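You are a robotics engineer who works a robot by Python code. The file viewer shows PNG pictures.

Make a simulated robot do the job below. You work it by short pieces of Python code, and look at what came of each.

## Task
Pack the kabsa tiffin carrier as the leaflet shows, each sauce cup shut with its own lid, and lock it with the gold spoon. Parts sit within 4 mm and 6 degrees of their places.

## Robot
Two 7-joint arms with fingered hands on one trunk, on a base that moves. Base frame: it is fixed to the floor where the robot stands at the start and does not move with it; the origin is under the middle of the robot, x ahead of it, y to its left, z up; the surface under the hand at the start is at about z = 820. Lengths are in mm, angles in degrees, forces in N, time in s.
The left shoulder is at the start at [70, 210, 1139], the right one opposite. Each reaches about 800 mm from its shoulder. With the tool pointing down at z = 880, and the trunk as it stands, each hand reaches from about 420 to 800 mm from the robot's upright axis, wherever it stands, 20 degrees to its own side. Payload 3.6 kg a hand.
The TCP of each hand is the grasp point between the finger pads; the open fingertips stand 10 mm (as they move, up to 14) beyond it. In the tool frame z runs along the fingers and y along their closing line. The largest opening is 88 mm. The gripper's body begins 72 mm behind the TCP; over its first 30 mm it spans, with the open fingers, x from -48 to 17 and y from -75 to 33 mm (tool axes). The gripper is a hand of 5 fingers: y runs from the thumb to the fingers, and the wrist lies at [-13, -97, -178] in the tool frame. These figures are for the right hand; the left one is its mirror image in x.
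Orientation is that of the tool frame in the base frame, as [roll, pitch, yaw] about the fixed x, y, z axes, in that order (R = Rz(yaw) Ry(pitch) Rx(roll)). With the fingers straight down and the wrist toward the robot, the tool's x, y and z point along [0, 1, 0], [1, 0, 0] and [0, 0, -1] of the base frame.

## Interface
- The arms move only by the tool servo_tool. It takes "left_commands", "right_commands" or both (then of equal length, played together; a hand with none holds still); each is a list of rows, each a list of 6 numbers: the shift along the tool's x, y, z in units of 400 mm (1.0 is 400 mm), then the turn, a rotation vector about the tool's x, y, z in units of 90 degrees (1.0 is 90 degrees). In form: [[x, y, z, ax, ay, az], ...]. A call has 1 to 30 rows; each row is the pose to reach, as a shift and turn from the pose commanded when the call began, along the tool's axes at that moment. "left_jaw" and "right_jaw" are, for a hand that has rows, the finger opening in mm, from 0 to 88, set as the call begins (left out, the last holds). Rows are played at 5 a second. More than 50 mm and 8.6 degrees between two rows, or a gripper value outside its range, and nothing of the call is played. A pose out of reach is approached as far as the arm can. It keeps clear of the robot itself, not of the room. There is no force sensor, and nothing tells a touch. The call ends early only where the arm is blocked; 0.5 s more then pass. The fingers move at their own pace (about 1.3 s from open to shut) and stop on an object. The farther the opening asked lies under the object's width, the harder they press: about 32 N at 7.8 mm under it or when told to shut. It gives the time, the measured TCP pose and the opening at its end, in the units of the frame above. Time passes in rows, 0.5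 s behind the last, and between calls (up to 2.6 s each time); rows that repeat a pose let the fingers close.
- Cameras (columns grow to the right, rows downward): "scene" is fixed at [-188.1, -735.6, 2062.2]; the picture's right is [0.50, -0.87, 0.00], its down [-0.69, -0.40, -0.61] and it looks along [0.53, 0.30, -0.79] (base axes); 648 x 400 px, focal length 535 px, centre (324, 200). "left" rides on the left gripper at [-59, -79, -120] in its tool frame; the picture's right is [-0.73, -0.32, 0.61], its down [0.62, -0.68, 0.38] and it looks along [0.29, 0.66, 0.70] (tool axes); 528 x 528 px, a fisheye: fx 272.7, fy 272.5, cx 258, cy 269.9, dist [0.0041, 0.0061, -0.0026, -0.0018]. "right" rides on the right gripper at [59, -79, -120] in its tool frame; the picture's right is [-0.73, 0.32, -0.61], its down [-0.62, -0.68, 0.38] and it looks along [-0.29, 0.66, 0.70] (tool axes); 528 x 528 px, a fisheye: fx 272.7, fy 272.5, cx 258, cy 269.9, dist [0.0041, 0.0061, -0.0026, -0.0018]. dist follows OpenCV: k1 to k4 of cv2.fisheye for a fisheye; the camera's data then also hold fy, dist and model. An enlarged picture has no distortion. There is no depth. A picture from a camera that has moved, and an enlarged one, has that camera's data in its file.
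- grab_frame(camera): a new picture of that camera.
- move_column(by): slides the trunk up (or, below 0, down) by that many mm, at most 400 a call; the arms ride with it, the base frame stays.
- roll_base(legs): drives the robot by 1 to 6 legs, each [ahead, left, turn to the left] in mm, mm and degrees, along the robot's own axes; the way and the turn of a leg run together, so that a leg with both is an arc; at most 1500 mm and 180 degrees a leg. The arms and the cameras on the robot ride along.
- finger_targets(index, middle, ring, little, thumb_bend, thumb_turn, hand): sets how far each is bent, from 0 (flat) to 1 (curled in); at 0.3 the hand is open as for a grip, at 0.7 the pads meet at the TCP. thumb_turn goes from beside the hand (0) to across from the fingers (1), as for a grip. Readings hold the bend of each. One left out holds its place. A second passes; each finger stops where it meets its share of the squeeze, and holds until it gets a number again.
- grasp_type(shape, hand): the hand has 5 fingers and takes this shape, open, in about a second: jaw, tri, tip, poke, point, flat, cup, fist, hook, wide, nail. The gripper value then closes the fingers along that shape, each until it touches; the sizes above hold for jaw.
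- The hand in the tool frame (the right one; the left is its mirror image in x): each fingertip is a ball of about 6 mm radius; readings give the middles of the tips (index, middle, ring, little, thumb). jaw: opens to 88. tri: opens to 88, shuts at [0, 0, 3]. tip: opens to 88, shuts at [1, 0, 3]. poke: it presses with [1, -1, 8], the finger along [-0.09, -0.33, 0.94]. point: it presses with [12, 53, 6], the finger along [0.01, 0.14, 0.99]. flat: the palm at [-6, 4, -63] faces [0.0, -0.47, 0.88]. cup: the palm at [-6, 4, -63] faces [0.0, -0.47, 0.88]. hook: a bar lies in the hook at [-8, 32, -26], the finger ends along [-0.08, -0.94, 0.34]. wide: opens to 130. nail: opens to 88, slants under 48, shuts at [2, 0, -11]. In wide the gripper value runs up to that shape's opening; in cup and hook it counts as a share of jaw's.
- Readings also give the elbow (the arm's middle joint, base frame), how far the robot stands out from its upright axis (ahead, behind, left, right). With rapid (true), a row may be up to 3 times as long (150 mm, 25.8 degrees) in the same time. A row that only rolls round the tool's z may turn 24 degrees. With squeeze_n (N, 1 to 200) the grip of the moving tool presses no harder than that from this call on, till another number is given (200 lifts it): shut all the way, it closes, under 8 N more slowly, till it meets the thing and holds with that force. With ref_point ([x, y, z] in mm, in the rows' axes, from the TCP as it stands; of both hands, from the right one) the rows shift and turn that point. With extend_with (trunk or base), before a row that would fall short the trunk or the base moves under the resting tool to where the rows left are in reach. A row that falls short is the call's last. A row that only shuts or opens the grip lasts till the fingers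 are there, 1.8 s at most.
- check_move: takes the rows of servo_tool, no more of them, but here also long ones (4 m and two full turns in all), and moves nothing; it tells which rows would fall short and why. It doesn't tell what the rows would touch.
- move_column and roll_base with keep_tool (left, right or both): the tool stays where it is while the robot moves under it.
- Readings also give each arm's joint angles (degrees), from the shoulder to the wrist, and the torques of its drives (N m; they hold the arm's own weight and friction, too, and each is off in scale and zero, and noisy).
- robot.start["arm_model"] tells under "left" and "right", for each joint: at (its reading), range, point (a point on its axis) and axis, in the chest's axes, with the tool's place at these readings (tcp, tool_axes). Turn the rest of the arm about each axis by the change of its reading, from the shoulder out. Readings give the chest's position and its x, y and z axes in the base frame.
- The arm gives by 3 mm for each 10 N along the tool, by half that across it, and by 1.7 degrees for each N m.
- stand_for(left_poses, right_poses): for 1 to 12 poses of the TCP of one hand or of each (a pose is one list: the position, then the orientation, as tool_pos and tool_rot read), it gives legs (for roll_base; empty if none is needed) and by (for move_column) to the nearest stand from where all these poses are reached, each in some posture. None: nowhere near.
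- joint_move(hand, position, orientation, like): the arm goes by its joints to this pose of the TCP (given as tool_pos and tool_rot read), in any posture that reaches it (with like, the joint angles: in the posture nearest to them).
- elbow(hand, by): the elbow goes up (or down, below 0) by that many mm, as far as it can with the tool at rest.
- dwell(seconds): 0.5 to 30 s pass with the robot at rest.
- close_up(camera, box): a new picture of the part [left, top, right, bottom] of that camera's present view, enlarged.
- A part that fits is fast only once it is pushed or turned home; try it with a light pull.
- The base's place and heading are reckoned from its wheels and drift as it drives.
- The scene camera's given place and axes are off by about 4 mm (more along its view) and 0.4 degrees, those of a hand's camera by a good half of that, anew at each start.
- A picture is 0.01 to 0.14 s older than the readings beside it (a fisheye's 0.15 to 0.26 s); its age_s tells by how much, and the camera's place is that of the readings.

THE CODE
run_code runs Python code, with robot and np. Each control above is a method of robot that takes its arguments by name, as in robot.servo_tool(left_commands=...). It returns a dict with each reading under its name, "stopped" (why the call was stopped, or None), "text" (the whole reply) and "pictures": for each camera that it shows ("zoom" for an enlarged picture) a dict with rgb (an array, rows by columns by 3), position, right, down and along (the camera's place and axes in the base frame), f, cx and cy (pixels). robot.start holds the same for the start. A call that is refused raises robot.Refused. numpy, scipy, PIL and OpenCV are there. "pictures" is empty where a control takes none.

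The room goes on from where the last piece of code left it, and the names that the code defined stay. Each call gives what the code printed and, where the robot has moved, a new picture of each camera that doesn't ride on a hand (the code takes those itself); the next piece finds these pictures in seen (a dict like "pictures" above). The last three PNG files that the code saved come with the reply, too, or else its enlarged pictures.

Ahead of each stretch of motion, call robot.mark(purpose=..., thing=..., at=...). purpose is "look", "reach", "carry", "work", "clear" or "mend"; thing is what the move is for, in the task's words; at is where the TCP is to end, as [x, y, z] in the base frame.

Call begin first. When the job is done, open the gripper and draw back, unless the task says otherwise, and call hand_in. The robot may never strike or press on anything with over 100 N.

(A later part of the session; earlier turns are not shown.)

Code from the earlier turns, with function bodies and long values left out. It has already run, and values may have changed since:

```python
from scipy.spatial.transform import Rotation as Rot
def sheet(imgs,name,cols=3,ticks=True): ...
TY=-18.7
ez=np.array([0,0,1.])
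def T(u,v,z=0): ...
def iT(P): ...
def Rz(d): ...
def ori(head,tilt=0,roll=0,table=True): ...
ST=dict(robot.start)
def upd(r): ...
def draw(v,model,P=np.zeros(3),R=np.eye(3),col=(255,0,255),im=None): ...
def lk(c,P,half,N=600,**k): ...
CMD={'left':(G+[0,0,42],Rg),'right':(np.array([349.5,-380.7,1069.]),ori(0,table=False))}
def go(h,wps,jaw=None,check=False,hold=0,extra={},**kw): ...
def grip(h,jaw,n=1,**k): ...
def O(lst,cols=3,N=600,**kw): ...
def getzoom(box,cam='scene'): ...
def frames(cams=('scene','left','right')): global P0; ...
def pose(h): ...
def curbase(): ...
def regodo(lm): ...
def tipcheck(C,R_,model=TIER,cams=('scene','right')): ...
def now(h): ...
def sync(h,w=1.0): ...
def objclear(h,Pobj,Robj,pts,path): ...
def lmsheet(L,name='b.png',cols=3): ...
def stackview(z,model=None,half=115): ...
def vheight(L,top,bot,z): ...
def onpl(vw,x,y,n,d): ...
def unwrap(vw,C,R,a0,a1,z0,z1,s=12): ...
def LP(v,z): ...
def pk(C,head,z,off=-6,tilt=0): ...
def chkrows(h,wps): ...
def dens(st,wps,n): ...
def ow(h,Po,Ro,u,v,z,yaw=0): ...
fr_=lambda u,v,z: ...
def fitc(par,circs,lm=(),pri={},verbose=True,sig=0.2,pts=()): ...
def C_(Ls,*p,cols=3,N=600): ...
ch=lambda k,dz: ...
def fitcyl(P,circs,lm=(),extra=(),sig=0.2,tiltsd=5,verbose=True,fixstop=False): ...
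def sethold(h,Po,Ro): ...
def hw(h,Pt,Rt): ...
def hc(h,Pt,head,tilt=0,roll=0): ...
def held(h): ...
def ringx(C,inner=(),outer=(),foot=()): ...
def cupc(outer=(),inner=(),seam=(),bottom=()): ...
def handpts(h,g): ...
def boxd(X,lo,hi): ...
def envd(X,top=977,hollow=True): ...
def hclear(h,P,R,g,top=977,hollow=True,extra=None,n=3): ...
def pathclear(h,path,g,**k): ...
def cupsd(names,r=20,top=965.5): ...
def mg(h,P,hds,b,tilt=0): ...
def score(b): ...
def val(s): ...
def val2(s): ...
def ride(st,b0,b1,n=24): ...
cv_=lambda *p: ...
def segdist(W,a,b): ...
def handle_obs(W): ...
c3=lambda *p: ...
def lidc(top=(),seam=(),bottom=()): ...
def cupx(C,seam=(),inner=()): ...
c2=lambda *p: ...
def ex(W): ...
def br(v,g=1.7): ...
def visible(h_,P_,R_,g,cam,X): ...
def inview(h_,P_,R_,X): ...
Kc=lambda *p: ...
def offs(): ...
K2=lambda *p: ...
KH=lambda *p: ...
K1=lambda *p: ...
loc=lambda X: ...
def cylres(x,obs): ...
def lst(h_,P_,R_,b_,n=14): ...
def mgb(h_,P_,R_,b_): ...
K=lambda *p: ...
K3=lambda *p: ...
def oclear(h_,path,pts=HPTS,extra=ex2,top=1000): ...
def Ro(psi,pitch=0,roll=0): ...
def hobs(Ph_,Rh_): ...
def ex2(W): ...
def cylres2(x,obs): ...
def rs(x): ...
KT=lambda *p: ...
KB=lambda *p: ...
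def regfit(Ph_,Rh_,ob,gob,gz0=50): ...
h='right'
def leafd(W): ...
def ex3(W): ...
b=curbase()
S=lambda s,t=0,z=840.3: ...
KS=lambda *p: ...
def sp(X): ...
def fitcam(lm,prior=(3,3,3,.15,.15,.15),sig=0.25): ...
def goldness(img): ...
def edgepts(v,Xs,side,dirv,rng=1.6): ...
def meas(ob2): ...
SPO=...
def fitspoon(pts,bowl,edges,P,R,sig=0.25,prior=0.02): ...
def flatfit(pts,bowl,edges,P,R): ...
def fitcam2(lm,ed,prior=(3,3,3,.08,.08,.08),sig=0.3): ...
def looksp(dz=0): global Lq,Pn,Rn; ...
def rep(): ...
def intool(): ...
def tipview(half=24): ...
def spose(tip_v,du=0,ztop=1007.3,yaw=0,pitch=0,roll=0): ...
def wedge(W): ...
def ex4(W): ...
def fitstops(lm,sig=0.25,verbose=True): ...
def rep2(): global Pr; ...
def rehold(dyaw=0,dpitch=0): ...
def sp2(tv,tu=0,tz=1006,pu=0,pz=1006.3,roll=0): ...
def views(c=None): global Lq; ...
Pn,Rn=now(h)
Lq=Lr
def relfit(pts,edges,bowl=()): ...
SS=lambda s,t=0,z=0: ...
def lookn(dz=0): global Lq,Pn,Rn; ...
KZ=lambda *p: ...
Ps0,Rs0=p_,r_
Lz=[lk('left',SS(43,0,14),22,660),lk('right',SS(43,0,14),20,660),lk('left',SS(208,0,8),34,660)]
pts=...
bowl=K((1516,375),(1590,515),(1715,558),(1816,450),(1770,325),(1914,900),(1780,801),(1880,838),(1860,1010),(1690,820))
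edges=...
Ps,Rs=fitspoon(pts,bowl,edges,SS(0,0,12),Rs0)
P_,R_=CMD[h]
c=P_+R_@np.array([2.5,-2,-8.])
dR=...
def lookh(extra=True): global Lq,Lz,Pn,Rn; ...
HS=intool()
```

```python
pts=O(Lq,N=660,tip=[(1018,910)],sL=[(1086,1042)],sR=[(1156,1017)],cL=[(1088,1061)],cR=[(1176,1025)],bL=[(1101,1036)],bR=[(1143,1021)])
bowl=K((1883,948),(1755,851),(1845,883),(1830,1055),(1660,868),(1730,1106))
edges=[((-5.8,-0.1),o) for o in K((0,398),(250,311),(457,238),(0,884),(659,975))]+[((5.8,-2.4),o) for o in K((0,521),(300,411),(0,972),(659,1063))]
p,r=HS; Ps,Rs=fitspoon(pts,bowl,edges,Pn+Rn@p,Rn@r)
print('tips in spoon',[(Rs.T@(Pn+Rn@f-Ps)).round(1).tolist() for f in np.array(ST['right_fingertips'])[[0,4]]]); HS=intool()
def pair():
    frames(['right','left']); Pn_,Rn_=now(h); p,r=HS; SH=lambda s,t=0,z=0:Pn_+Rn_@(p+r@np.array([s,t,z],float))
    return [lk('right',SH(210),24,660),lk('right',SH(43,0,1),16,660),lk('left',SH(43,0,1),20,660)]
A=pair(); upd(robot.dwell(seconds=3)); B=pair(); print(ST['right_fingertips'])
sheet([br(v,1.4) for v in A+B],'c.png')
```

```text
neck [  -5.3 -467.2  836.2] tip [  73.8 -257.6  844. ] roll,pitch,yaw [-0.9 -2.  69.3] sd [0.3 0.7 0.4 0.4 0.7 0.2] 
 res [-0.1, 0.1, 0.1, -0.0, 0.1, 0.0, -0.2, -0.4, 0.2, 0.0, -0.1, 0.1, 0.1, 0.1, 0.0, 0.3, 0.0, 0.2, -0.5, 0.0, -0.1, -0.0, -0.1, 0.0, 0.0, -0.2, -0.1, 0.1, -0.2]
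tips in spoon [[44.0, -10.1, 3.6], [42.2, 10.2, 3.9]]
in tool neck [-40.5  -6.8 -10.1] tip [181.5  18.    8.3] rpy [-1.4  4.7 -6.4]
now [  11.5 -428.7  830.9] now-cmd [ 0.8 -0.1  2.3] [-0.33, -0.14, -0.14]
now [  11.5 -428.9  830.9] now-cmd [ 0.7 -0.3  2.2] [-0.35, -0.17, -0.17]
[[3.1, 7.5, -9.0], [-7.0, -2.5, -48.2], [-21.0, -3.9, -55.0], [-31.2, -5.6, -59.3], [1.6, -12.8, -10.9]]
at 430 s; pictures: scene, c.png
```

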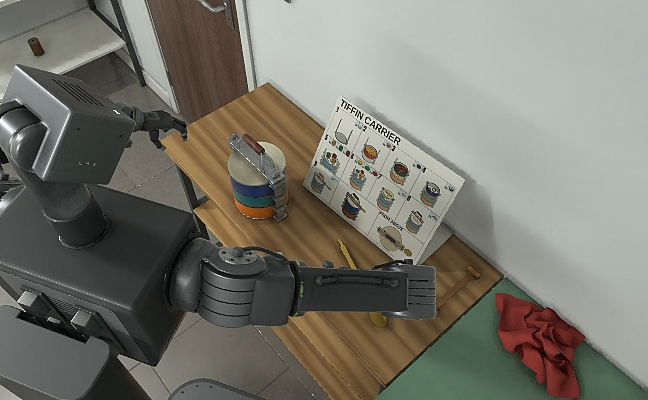

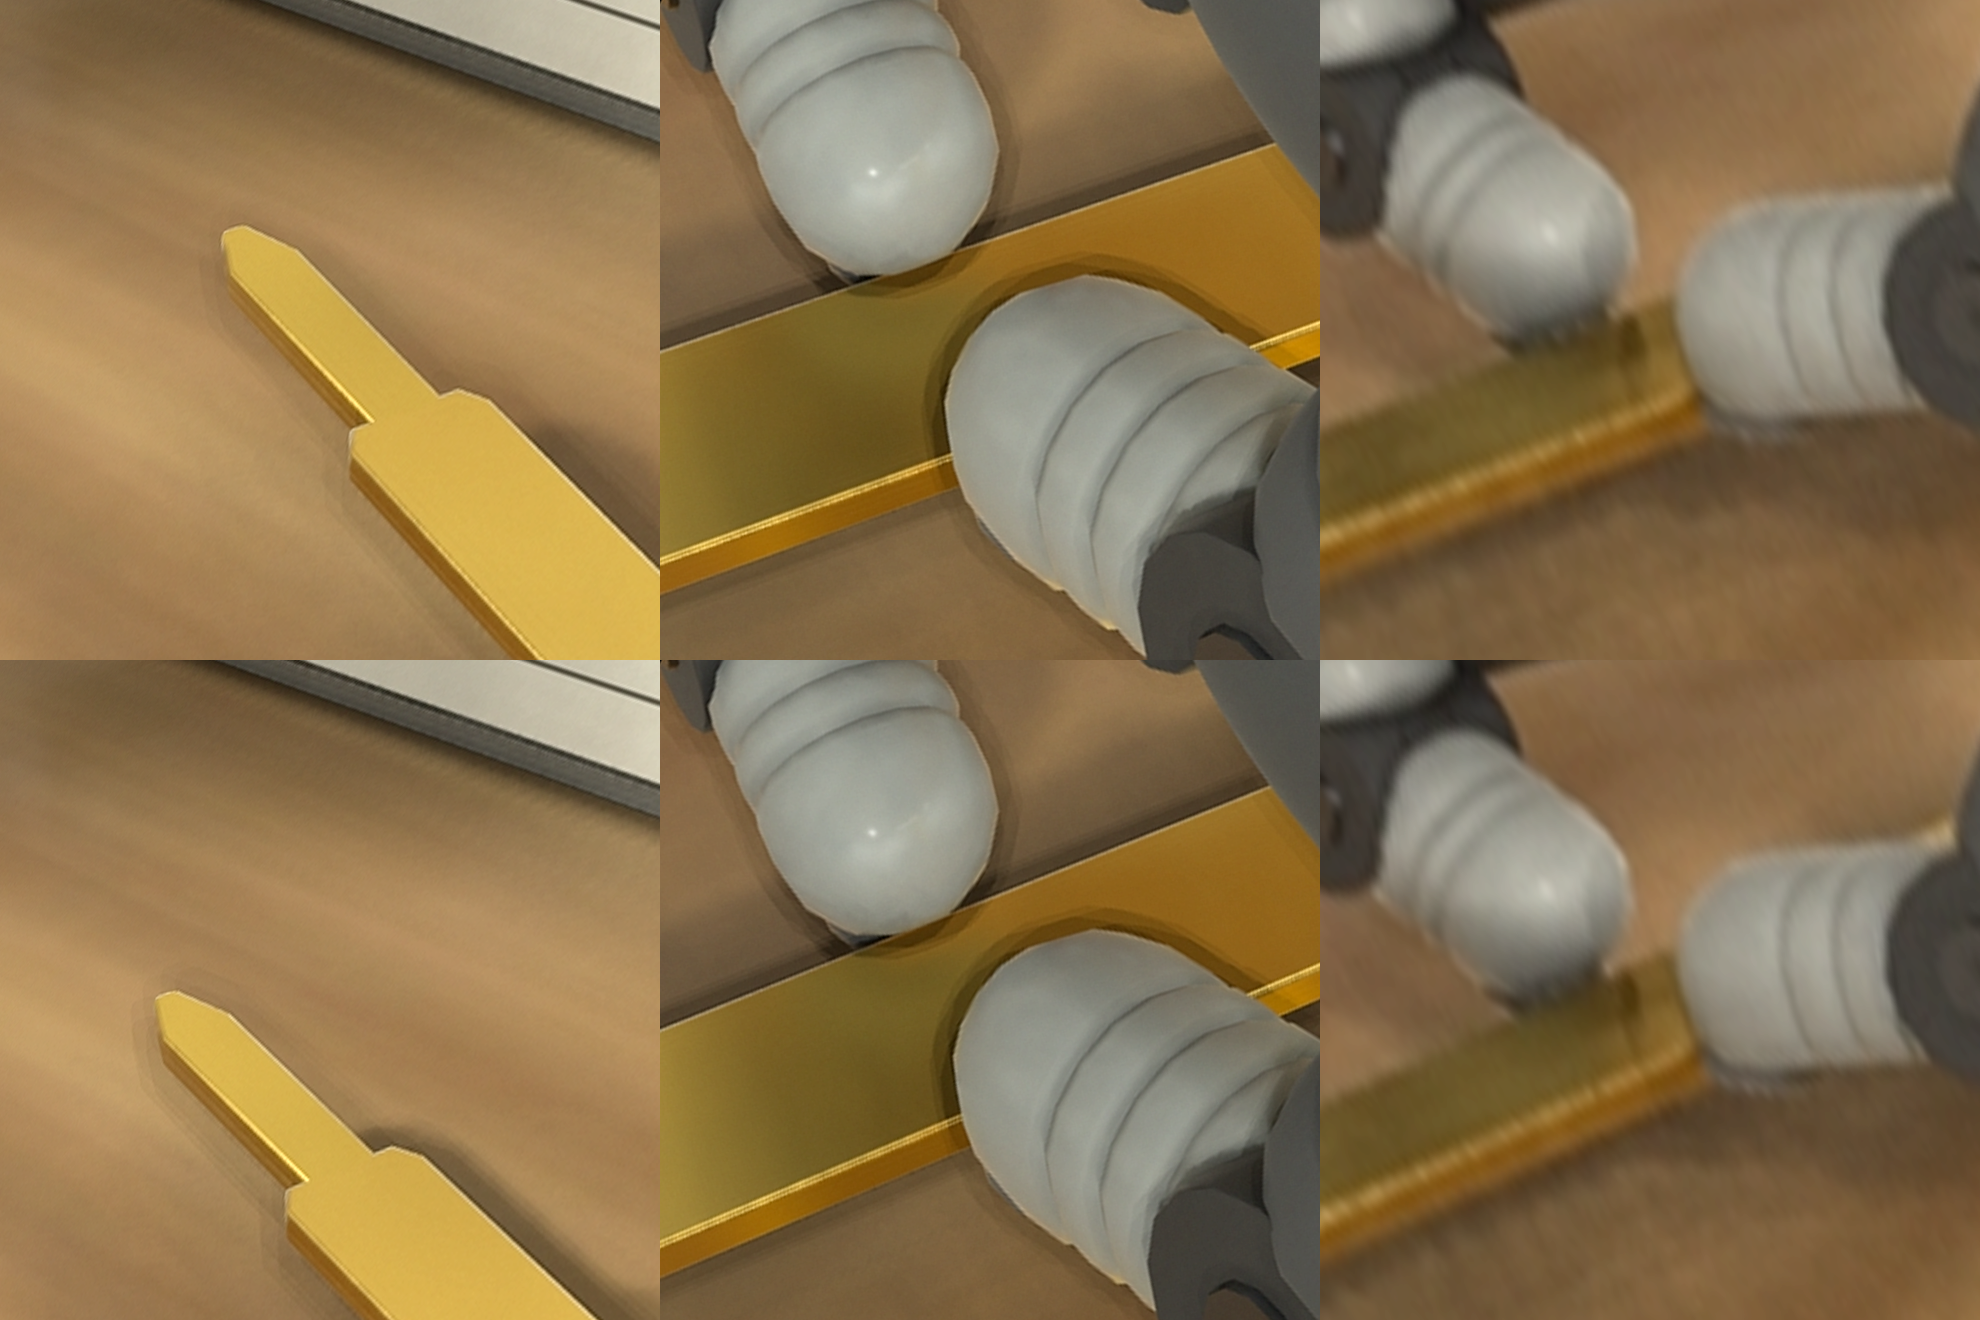

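```python
P_,R_=CMD[h]
robot.mark(purpose='mend',thing='gold spoon',at=(P_-ez*10).round().tolist())
go(h,[(P_-ez*10.0,R_)],v=5,ease=1)
P_,R_=CMD[h]; c=P_+R_@np.array([2.0,-2.3,-10.5]); SY=71.0
sx=np.array([np.cos(np.radians(SY)),np.sin(np.radians(SY)),0]); sy=np.array([-sx[1],sx[0],0]); Sx=Rz(TY)@sx; Sy=Rz(TY)@sy
Rg=ori(SY-90,0,-0.5); cm=c+7*Sx-1.2*ez-Rg@np.array([1.6,-0.7,-11.4]); print(iT(cm))
go(h,[(cm,Rg)],jaw=20,v=2.5,w=2.5,ease=2); print(ST['right_fingertips'])
Ps0=T(-4,-468,827.2); Rs0=Rz(TY+SY)@Rot.from_euler('y',1.1,degrees=True).as_matrix()
lookn()
```

```text
right T [  12.9 -429.   820.1] rot [179.8, -6.7, 57.1] gap 4.1 q [52.8, 55.4, -117.6, 94.3, 3.2, -56.4, 143.6] t 431.2 stopped None
  meas-cmd [ 2.1 -0.3  1.4] [-0.34, -0.12, -0.08]
[  11.1 -422.6  816.7]
right T [  11.9 -423.9  819.8] rot [179.7, 0.7, 52.2] gap 20.7 q [55.6, 50.5, -118.6, 92.9, 15.0, -64.4, 138.4] t 433.0 stopped None
  meas-cmd [ 0.8 -1.3  3.1] [-0.29, -0.22, -0.15]
[[2.2, 16.4, -10.3], [-5.8, -3.1, -39.3], [-21.3, -5.7, -47.2], [-31.2, -7.0, -53.7], [1.2, -17.0, -10.9]]
now [  10.7 -421.3  819.9] now-cmd [-0.5  1.3  3.2] [-0.3, -0.3, -0.07]
at 433 s; pictures: scene, c.png
```

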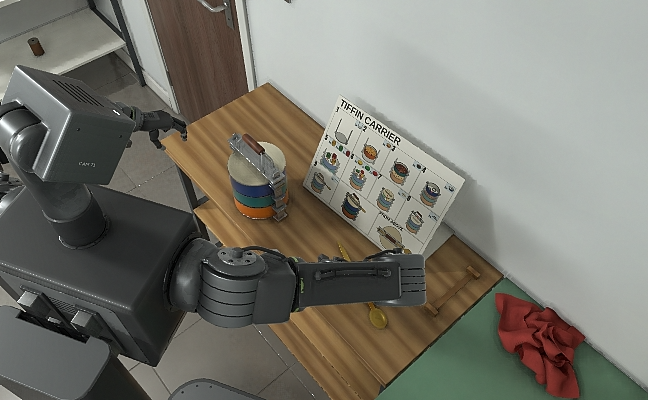

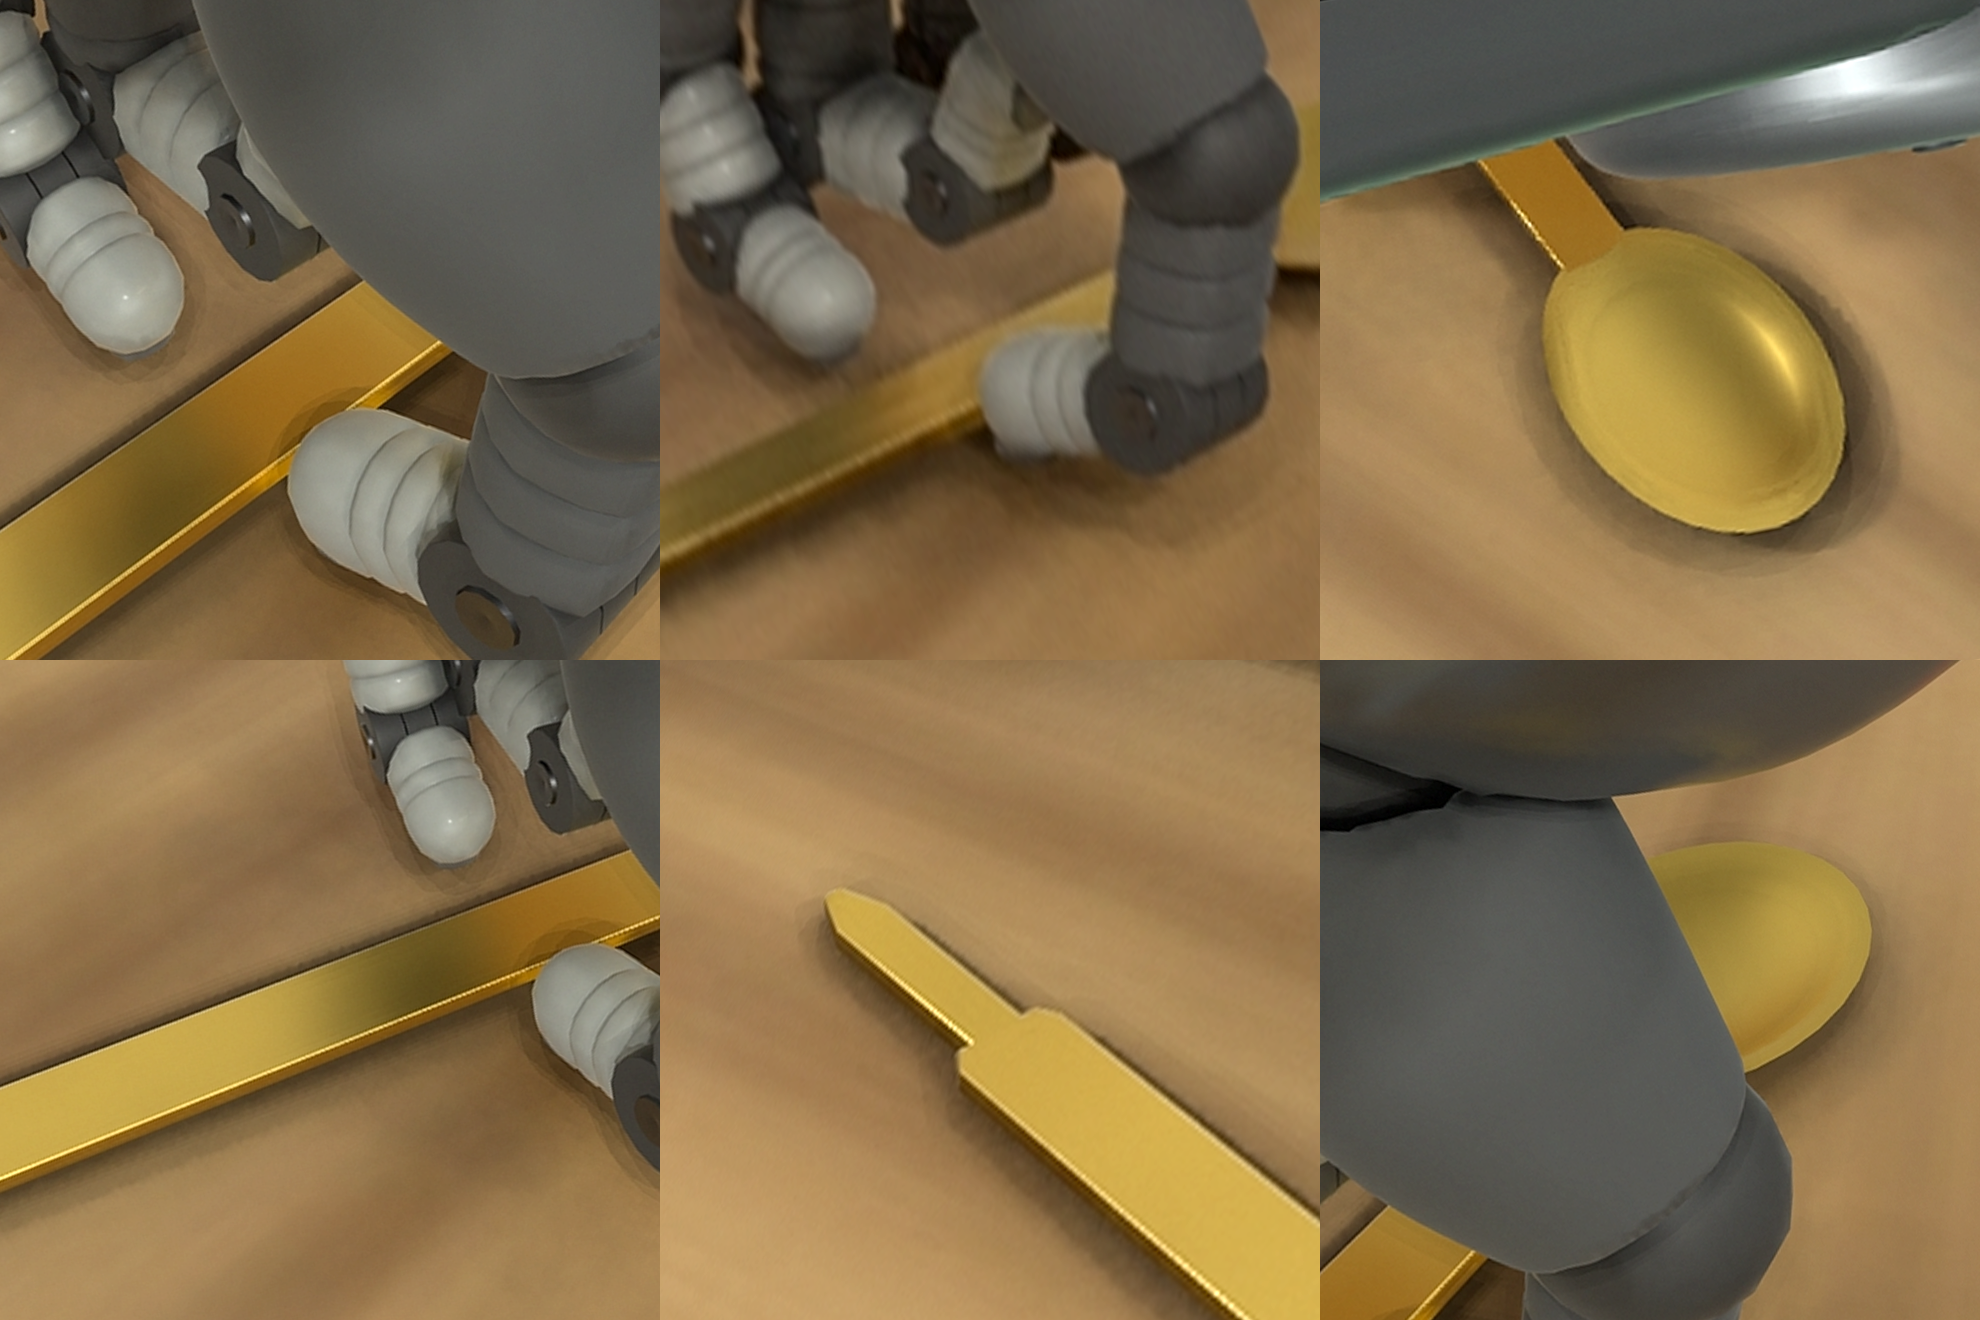

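```python
pts=O(Lq,N=660,tip=[(833,891)],sL=[(957,1050)],sR=[(1038,1008)],cL=[(960,1074)],cR=[(1062,1013)],bL=[(973,1042)],bR=[(1023,1015)])
edges=[((-5.8,-0.1),o) for o in K((0,528),(362,281),(0,1084),(630,850))]+[((5.8,-2.4),o) for o in K((33,659),(285,475),(0,1192),(533,979))]
p_,r_=relfit(pts,edges,K((1871,935),(1755,841),(1820,1030),(1835,868),(1670,853)))
print(iT(p_),Rot.from_matrix(Rz(-TY)@r_).as_euler('xyz',degrees=True))
```

```text
shift [-0.7  3.8  0.8] 0.39 res [0.2, 0.2, 0.0, 0.1, -0.2, -0.1, 0.1, -0.2, 0.1, 0.0, -0.1, 0.1, -0.1, -0.0, -0.2, 0.2, -0.1, 0.0, -0.3, -0.0, 0.1, -0.2, 0.2, -0.2, 0.0, 0.1, 0.1]
TCP in spoon [45.7 -0.9 -7.2] tips [[47.7, -17.2, 3.2], [47.0, 16.2, 3.6]] yaw [-0.4 -0.4 -0.5]
[  -4.7 -464.2  828. ] [ 0.   1.1 71.4]
at 433 s; pictures: none, as the robot has not moved
```

```python
Ps0,Rs0=p_,r_
P_,R_=CMD[h]; go(h,[(P_+0.5*Sy+0.7*Sx-2.0*ez,R_)],v=1.5,ease=1)
lookn()
```

```text
right T [  11.  -421.7  817.6] rot [179.7, 0.7, 52.2] gap 20.7 q [55.3, 50.0, -118.5, 92.3, 14.9, -64.3, 138.5] t 433.9 stopped None
  meas-cmd [0.2 0.1 2.9] [-0.29, -0.22, -0.15]
now [  11.9 -422.7  818.2] now-cmd [ 1.  -0.9  3.5] [-0.34, -0.23, -0.1]
at 434 s; pictures: scene, c.png
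```

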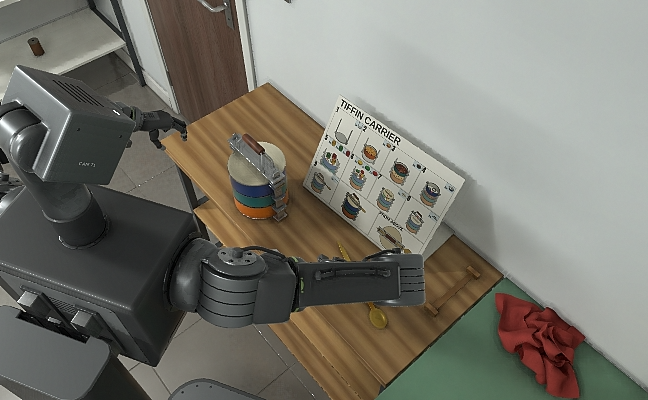

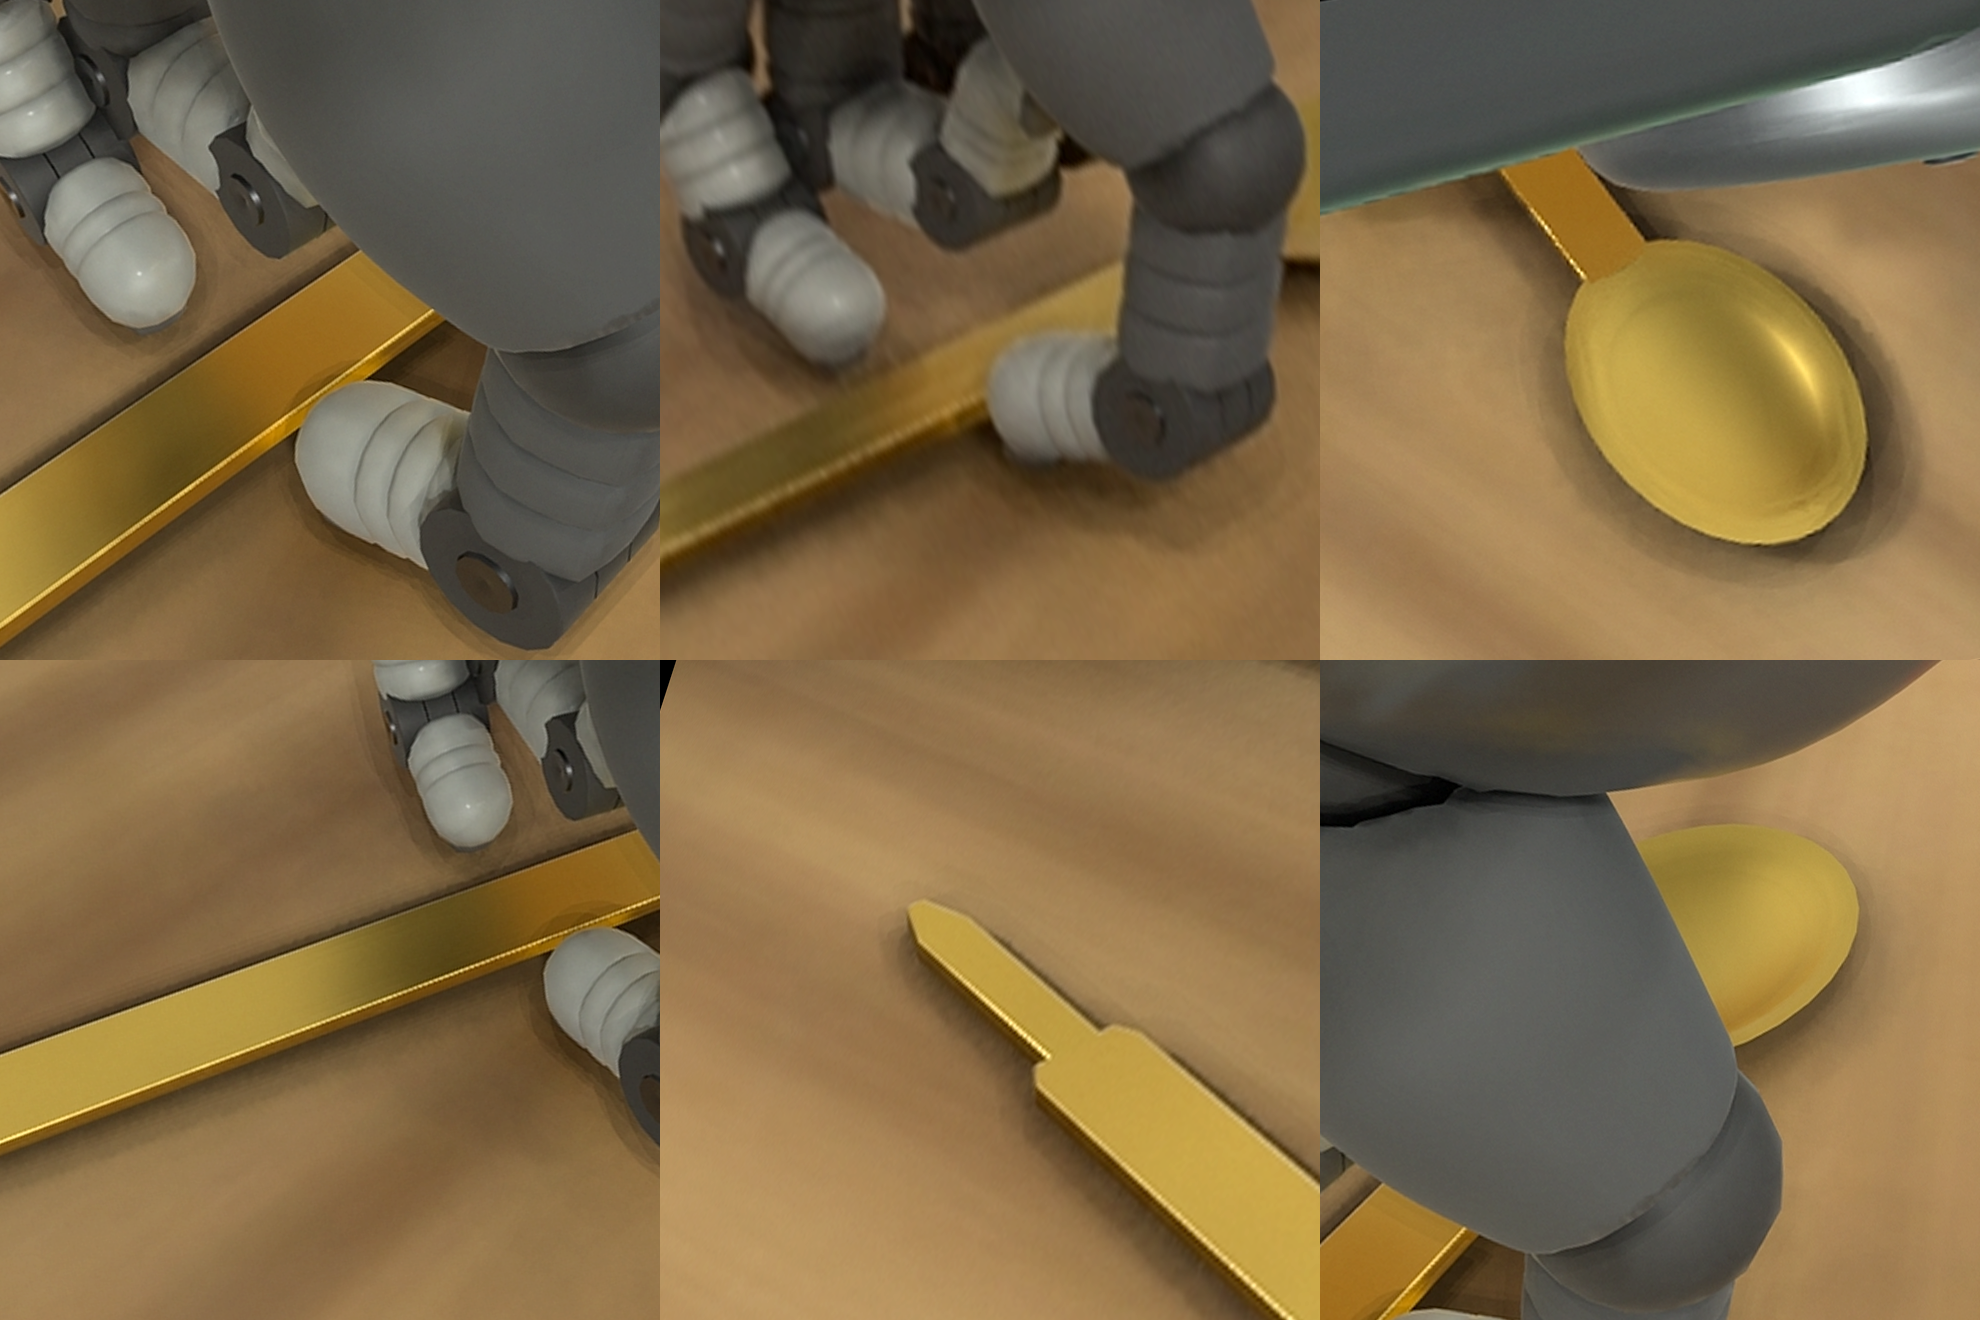

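```python
pts=O(Lq,N=660,tip=[(916,903)],sL=[(1034,1066)],sR=[(1115,1025)],cL=[(1037,1091)],cR=[(1139,1030)],bL=[(1051,1057)],bR=[(1101,1031)])
edges=[((-5.8,-0.1),o) for o in K((0,494),(359,250),(0,1052),(640,829))]+[((5.8,-2.4),o) for o in K((0,646),(294,437),(0,1155),(555,949))]
p_,r_=relfit(pts,edges,K((1859,912),(1740,824),(1810,1005),(1825,851),(1660,835)))
```

```text
shift [ 1.2 -2.1 -0.3] -0.01 res [0.1, 0.2, -0.0, -0.0, -0.0, -0.1, -0.0, -0.4, 0.2, 0.2, -0.2, 0.1, -0.1, 0.1, -0.2, 0.2, -0.1, -0.1, -0.1, -0.0, -0.1, -0.2, 0.1, -0.1, 0.5, -0.0, 0.1]
TCP in spoon [46.4 -0.6 -8.7] tips [[48.4, -17.0, 1.7], [47.7, 16.4, 2.2]] yaw [-0.3 -0.4 -0.5]
at 434 s; pictures: none, as the robot has not moved
```

```python
Ps0,Rs0=p_,r_
P_,R_=CMD[h]; go(h,[(P_+0.3*Sy-1.5*ez,R_)],v=1.5,ease=1); now(h)
robot.mark(purpose='reach',thing='gold spoon',at=CMD[h][0].round().tolist())
grip(h,0,n=2,squeeze_n=14)
lookn()
Lz=[lk('left',SS(48,0,0),20,660),lk('right',SS(48,0,1),17,660)]
sheet([br(v,1.5) for v in Lz],'a.png')
```

```text
right T [  11.7 -421.7  815.6] rot [179.7, 0.7, 52.2] gap 20.7 q [55.1, 49.8, -118.5, 91.9, 14.8, -64.1, 138.6] t 434.5 stopped None
  meas-cmd [1.1 0.  2.4] [-0.29, -0.22, -0.15]
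now [  11.9 -421.7  815.5] now-cmd [1.3 0.  2.3] [-0.24, -0.26, -0.03]
right T [  11.9 -421.9  815.5] rot [179.7, 0.7, 52.2] gap 7.0 q [55.0, 49.8, -118.4, 91.8, 14.8, -64.0, 138.6] t 436.9 stopped None
[[3.9, 8.0, -11.0], [-7.4, -3.2, -43.3], [-20.9, -5.0, -50.6], [-29.3, -6.0, -54.8], [2.4, -12.0, -12.0]]
now [  12.1 -421.9  815.5] now-cmd [ 1.5 -0.2  2.2] [-0.25, -0.29, -0.04]
at 437 s; pictures: scene, c.png, a.png
```

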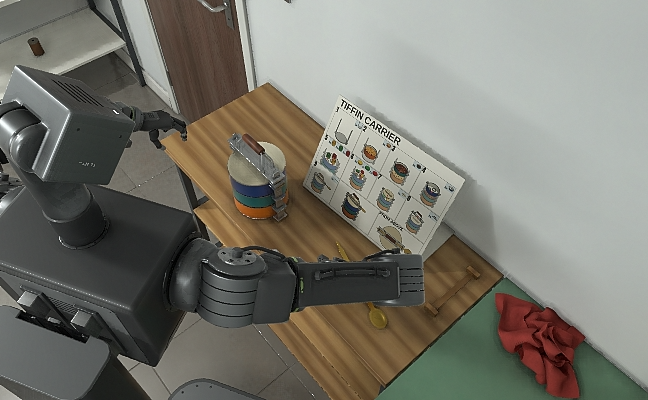

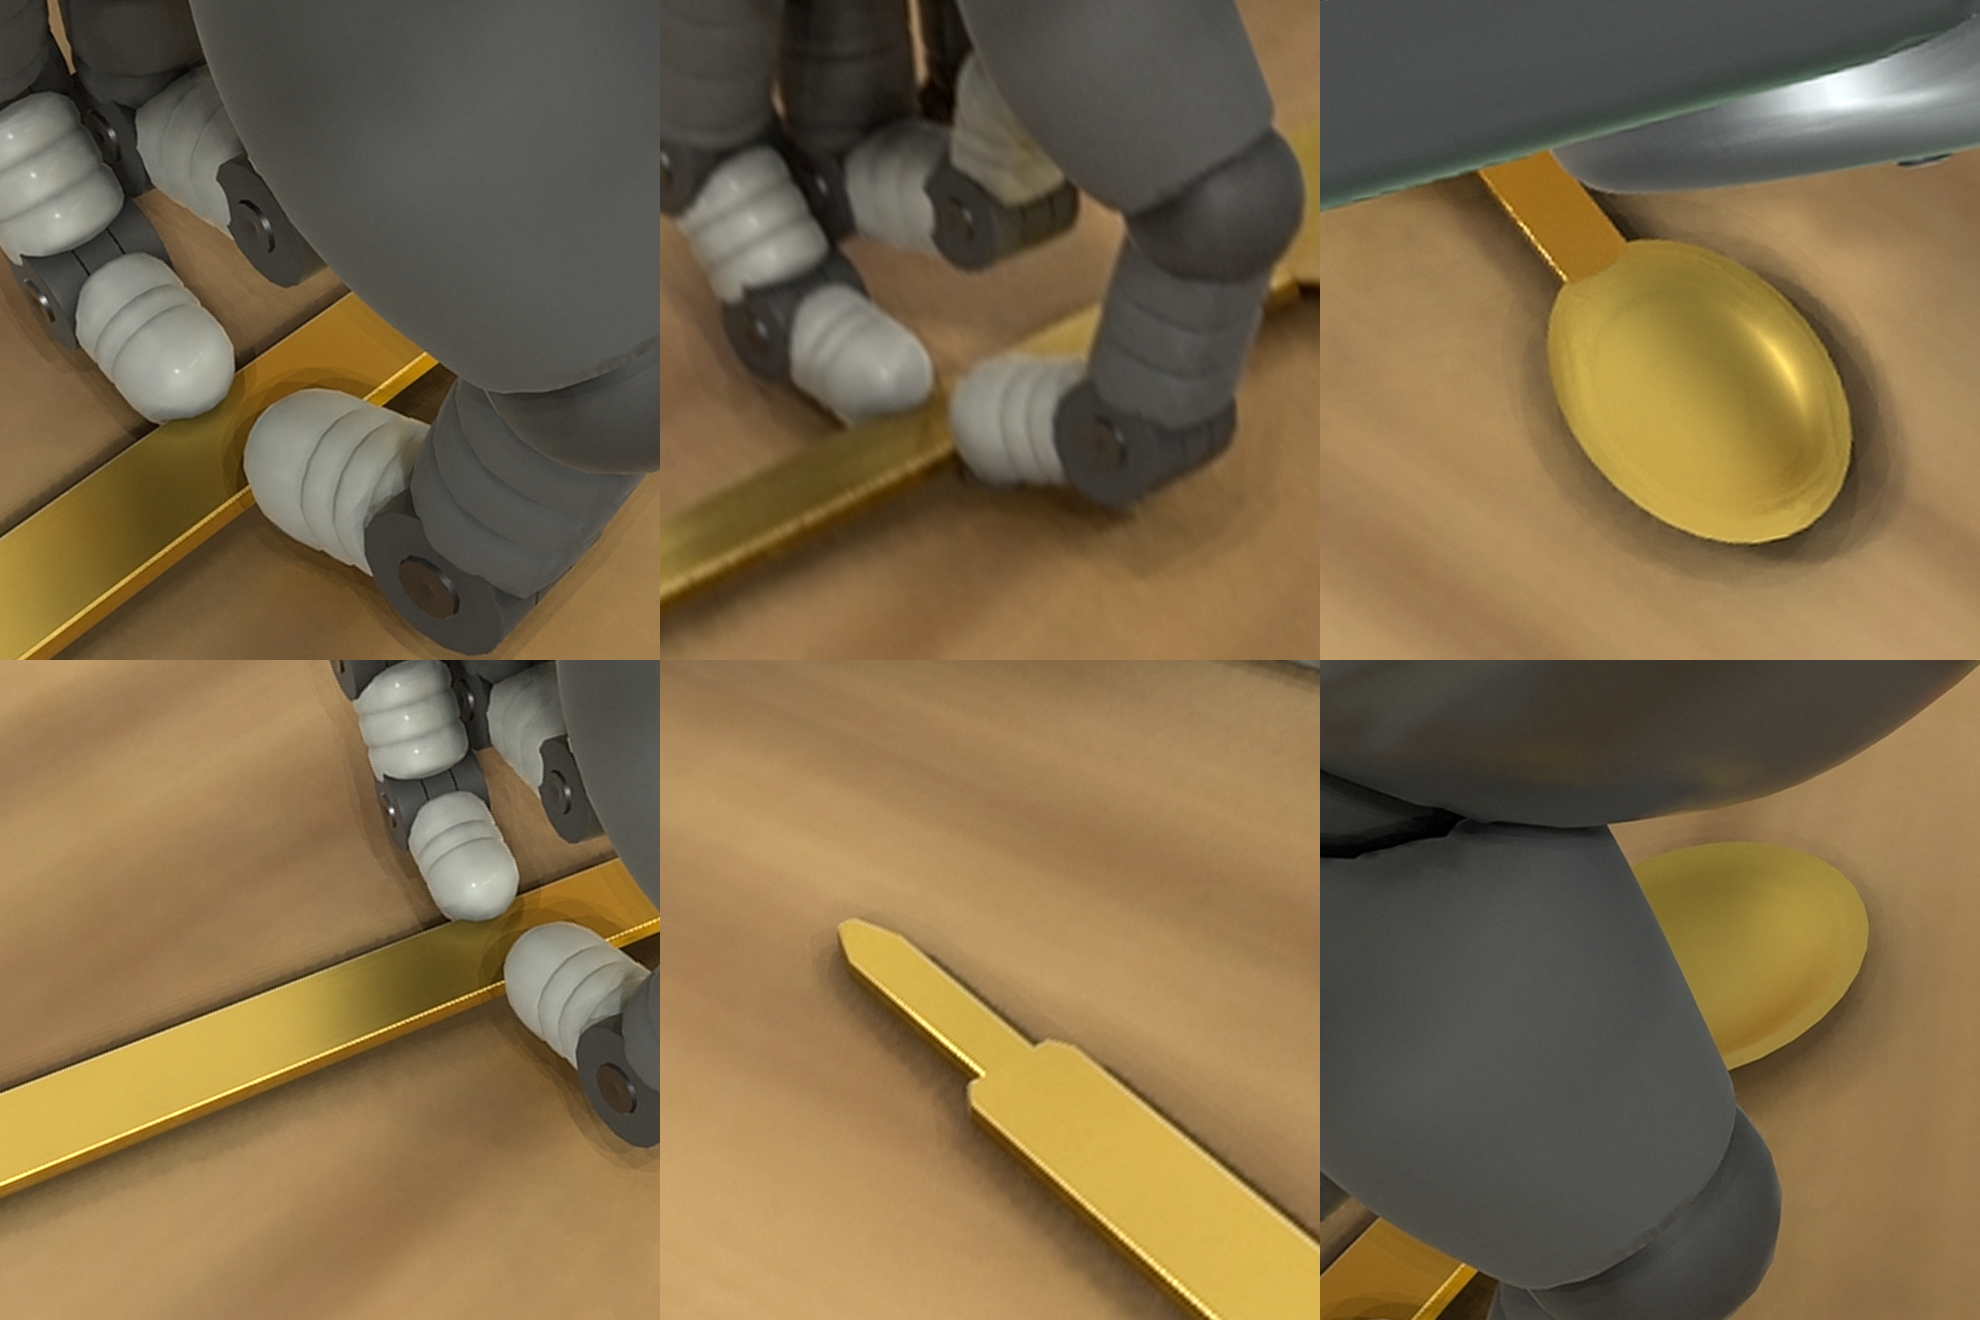

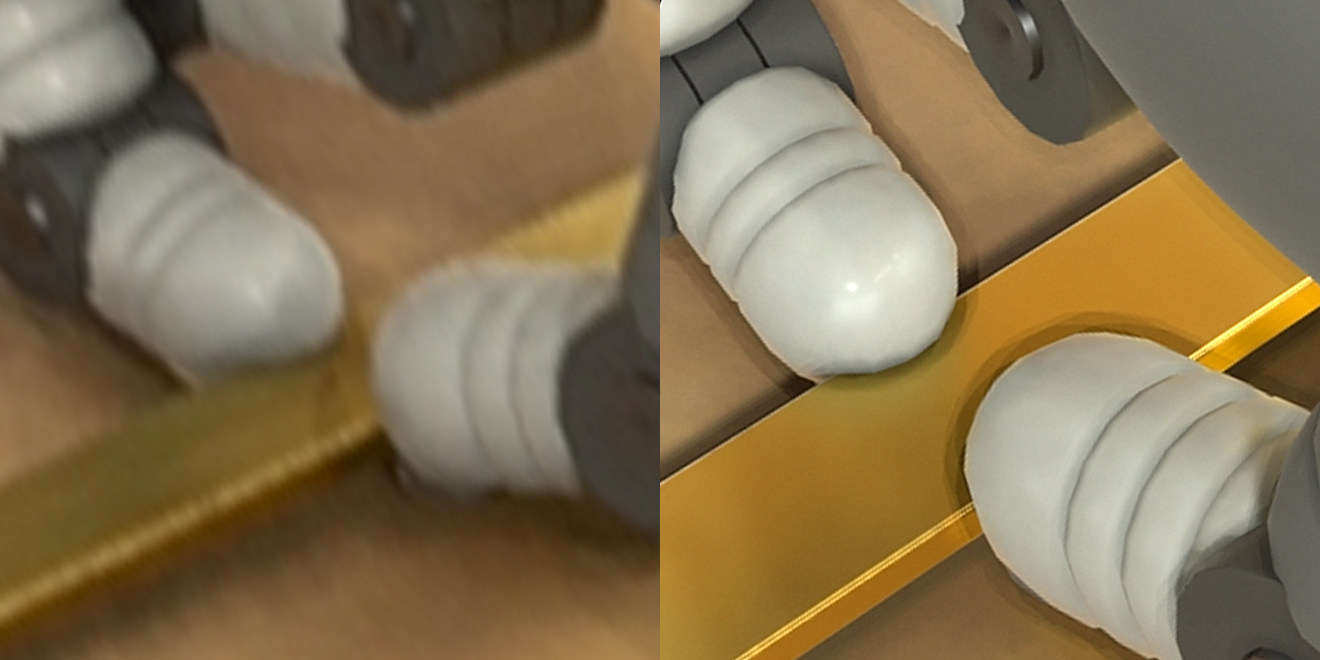

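```python
for tl in(-17,-10,0,10,17):
    print(tl,[mgb(h,T(-1.7,v_,997),ori(0,tl,4),b) for v_ in(-290,-240,-180,-105)],[hclear(h,T(-1.7,-105,997),ori(0,tl,4),8,top=1003,hollow=False,extra=ex4,n=9)[i] for i in range(0)])
pts=O(Lq,N=660,tip=[(846,921)],sL=[(969,1083)],sR=[(1051,1041)],cL=[(972,1107)],cR=[(1075,1046)],bL=[(986,1074)],bR=[(1036,1047)])
edges=[((-5.8,-0.1),o) for o in K((0,536),(352,293),(0,1092),(620,858))]+[((5.8,-2.4),o) for o in K((46,659),(250,505),(0,1198),(505,993))]
p_,r_=relfit(pts,edges,K((1869,930),(1750,841),(1820,1027),(1835,866),(1665,852))); print(ST['right_bend'],ST['right_joint torques'])
```

```text
-17 [22, 21, 22, 23] []
-10 [18, 18, 19, 21] []
0 [11, 12, 14, 15] []
10 [3, 4, 8, 10] []
17 [-1, 3, 12, 10] []
shift [-0.9  0.6 -0.5] 0.87 res [0.2, 0.3, -0.0, 0.0, -0.1, -0.2, 0.0, -0.3, 0.2, 0.0, -0.2, 0.1, -0.1, 0.0, -0.3, 0.1, 0.2, 0.1, -0.0, -0.1, 0.2, -0.1, 0.2, -0.2, -0.1, 0.1, -0.1]
TCP in spoon [ 47.   -2.3 -10.9] tips [[50.6, -10.3, 0.1], [49.6, 9.7, 1.0]] yaw [-0.3 -0.5 -1.3]
[0.75, 0.97, 0.98, 0.99, 0.5, 1.0] [7.14, 3.22, 2.91, 0.48, -0.06, -0.15, -0.02]
at 437 s; pictures: none, as the robot has not moved
```

```python
Ps0,Rs0=p_,r_
P_,R_=CMD[h]; c=P_+R_@np.array([3,-2,-11.]); dR=Rot.from_rotvec(np.radians(4)*R_[:,1]).as_matrix()
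if (dR@R_[:,0])[2]<0: dR=dR.T
HS=(Rn.T@(Ps0-Pn),Rn.T@Rs0)
robot.mark(purpose='carry',thing='gold spoon',at=(P_+ez*14).round().tolist())
go(h,[(c+dR@(P_-c)+ez*15,dR@R_)],v=4.5,w=2,ease=1.2,hold=1); print(ST['right_fingertips'])
lookh()
```

```text
right T [  10.1 -423.2  829.5] rot [179.8, -3.5, 52.3] gap 6.5 q [55.0, 53.6, -117.4, 96.1, 10.9, -63.2, 141.2] t 438.1 stopped None
  meas-cmd [-0.8 -2.2  1.5] [-0.07, -0.19, -0.07]
[[3.8, 8.1, -10.7], [-7.4, -3.2, -43.3], [-20.9, -5.0, -50.6], [-29.3, -6.0, -54.8], [2.4, -12.0, -12.0]]
now [  10.1 -423.3  829.6] now-cmd [-0.7 -2.4  1.6] [-0.18, -0.16, -0.09]
at 438 s; pictures: scene, c.png
```

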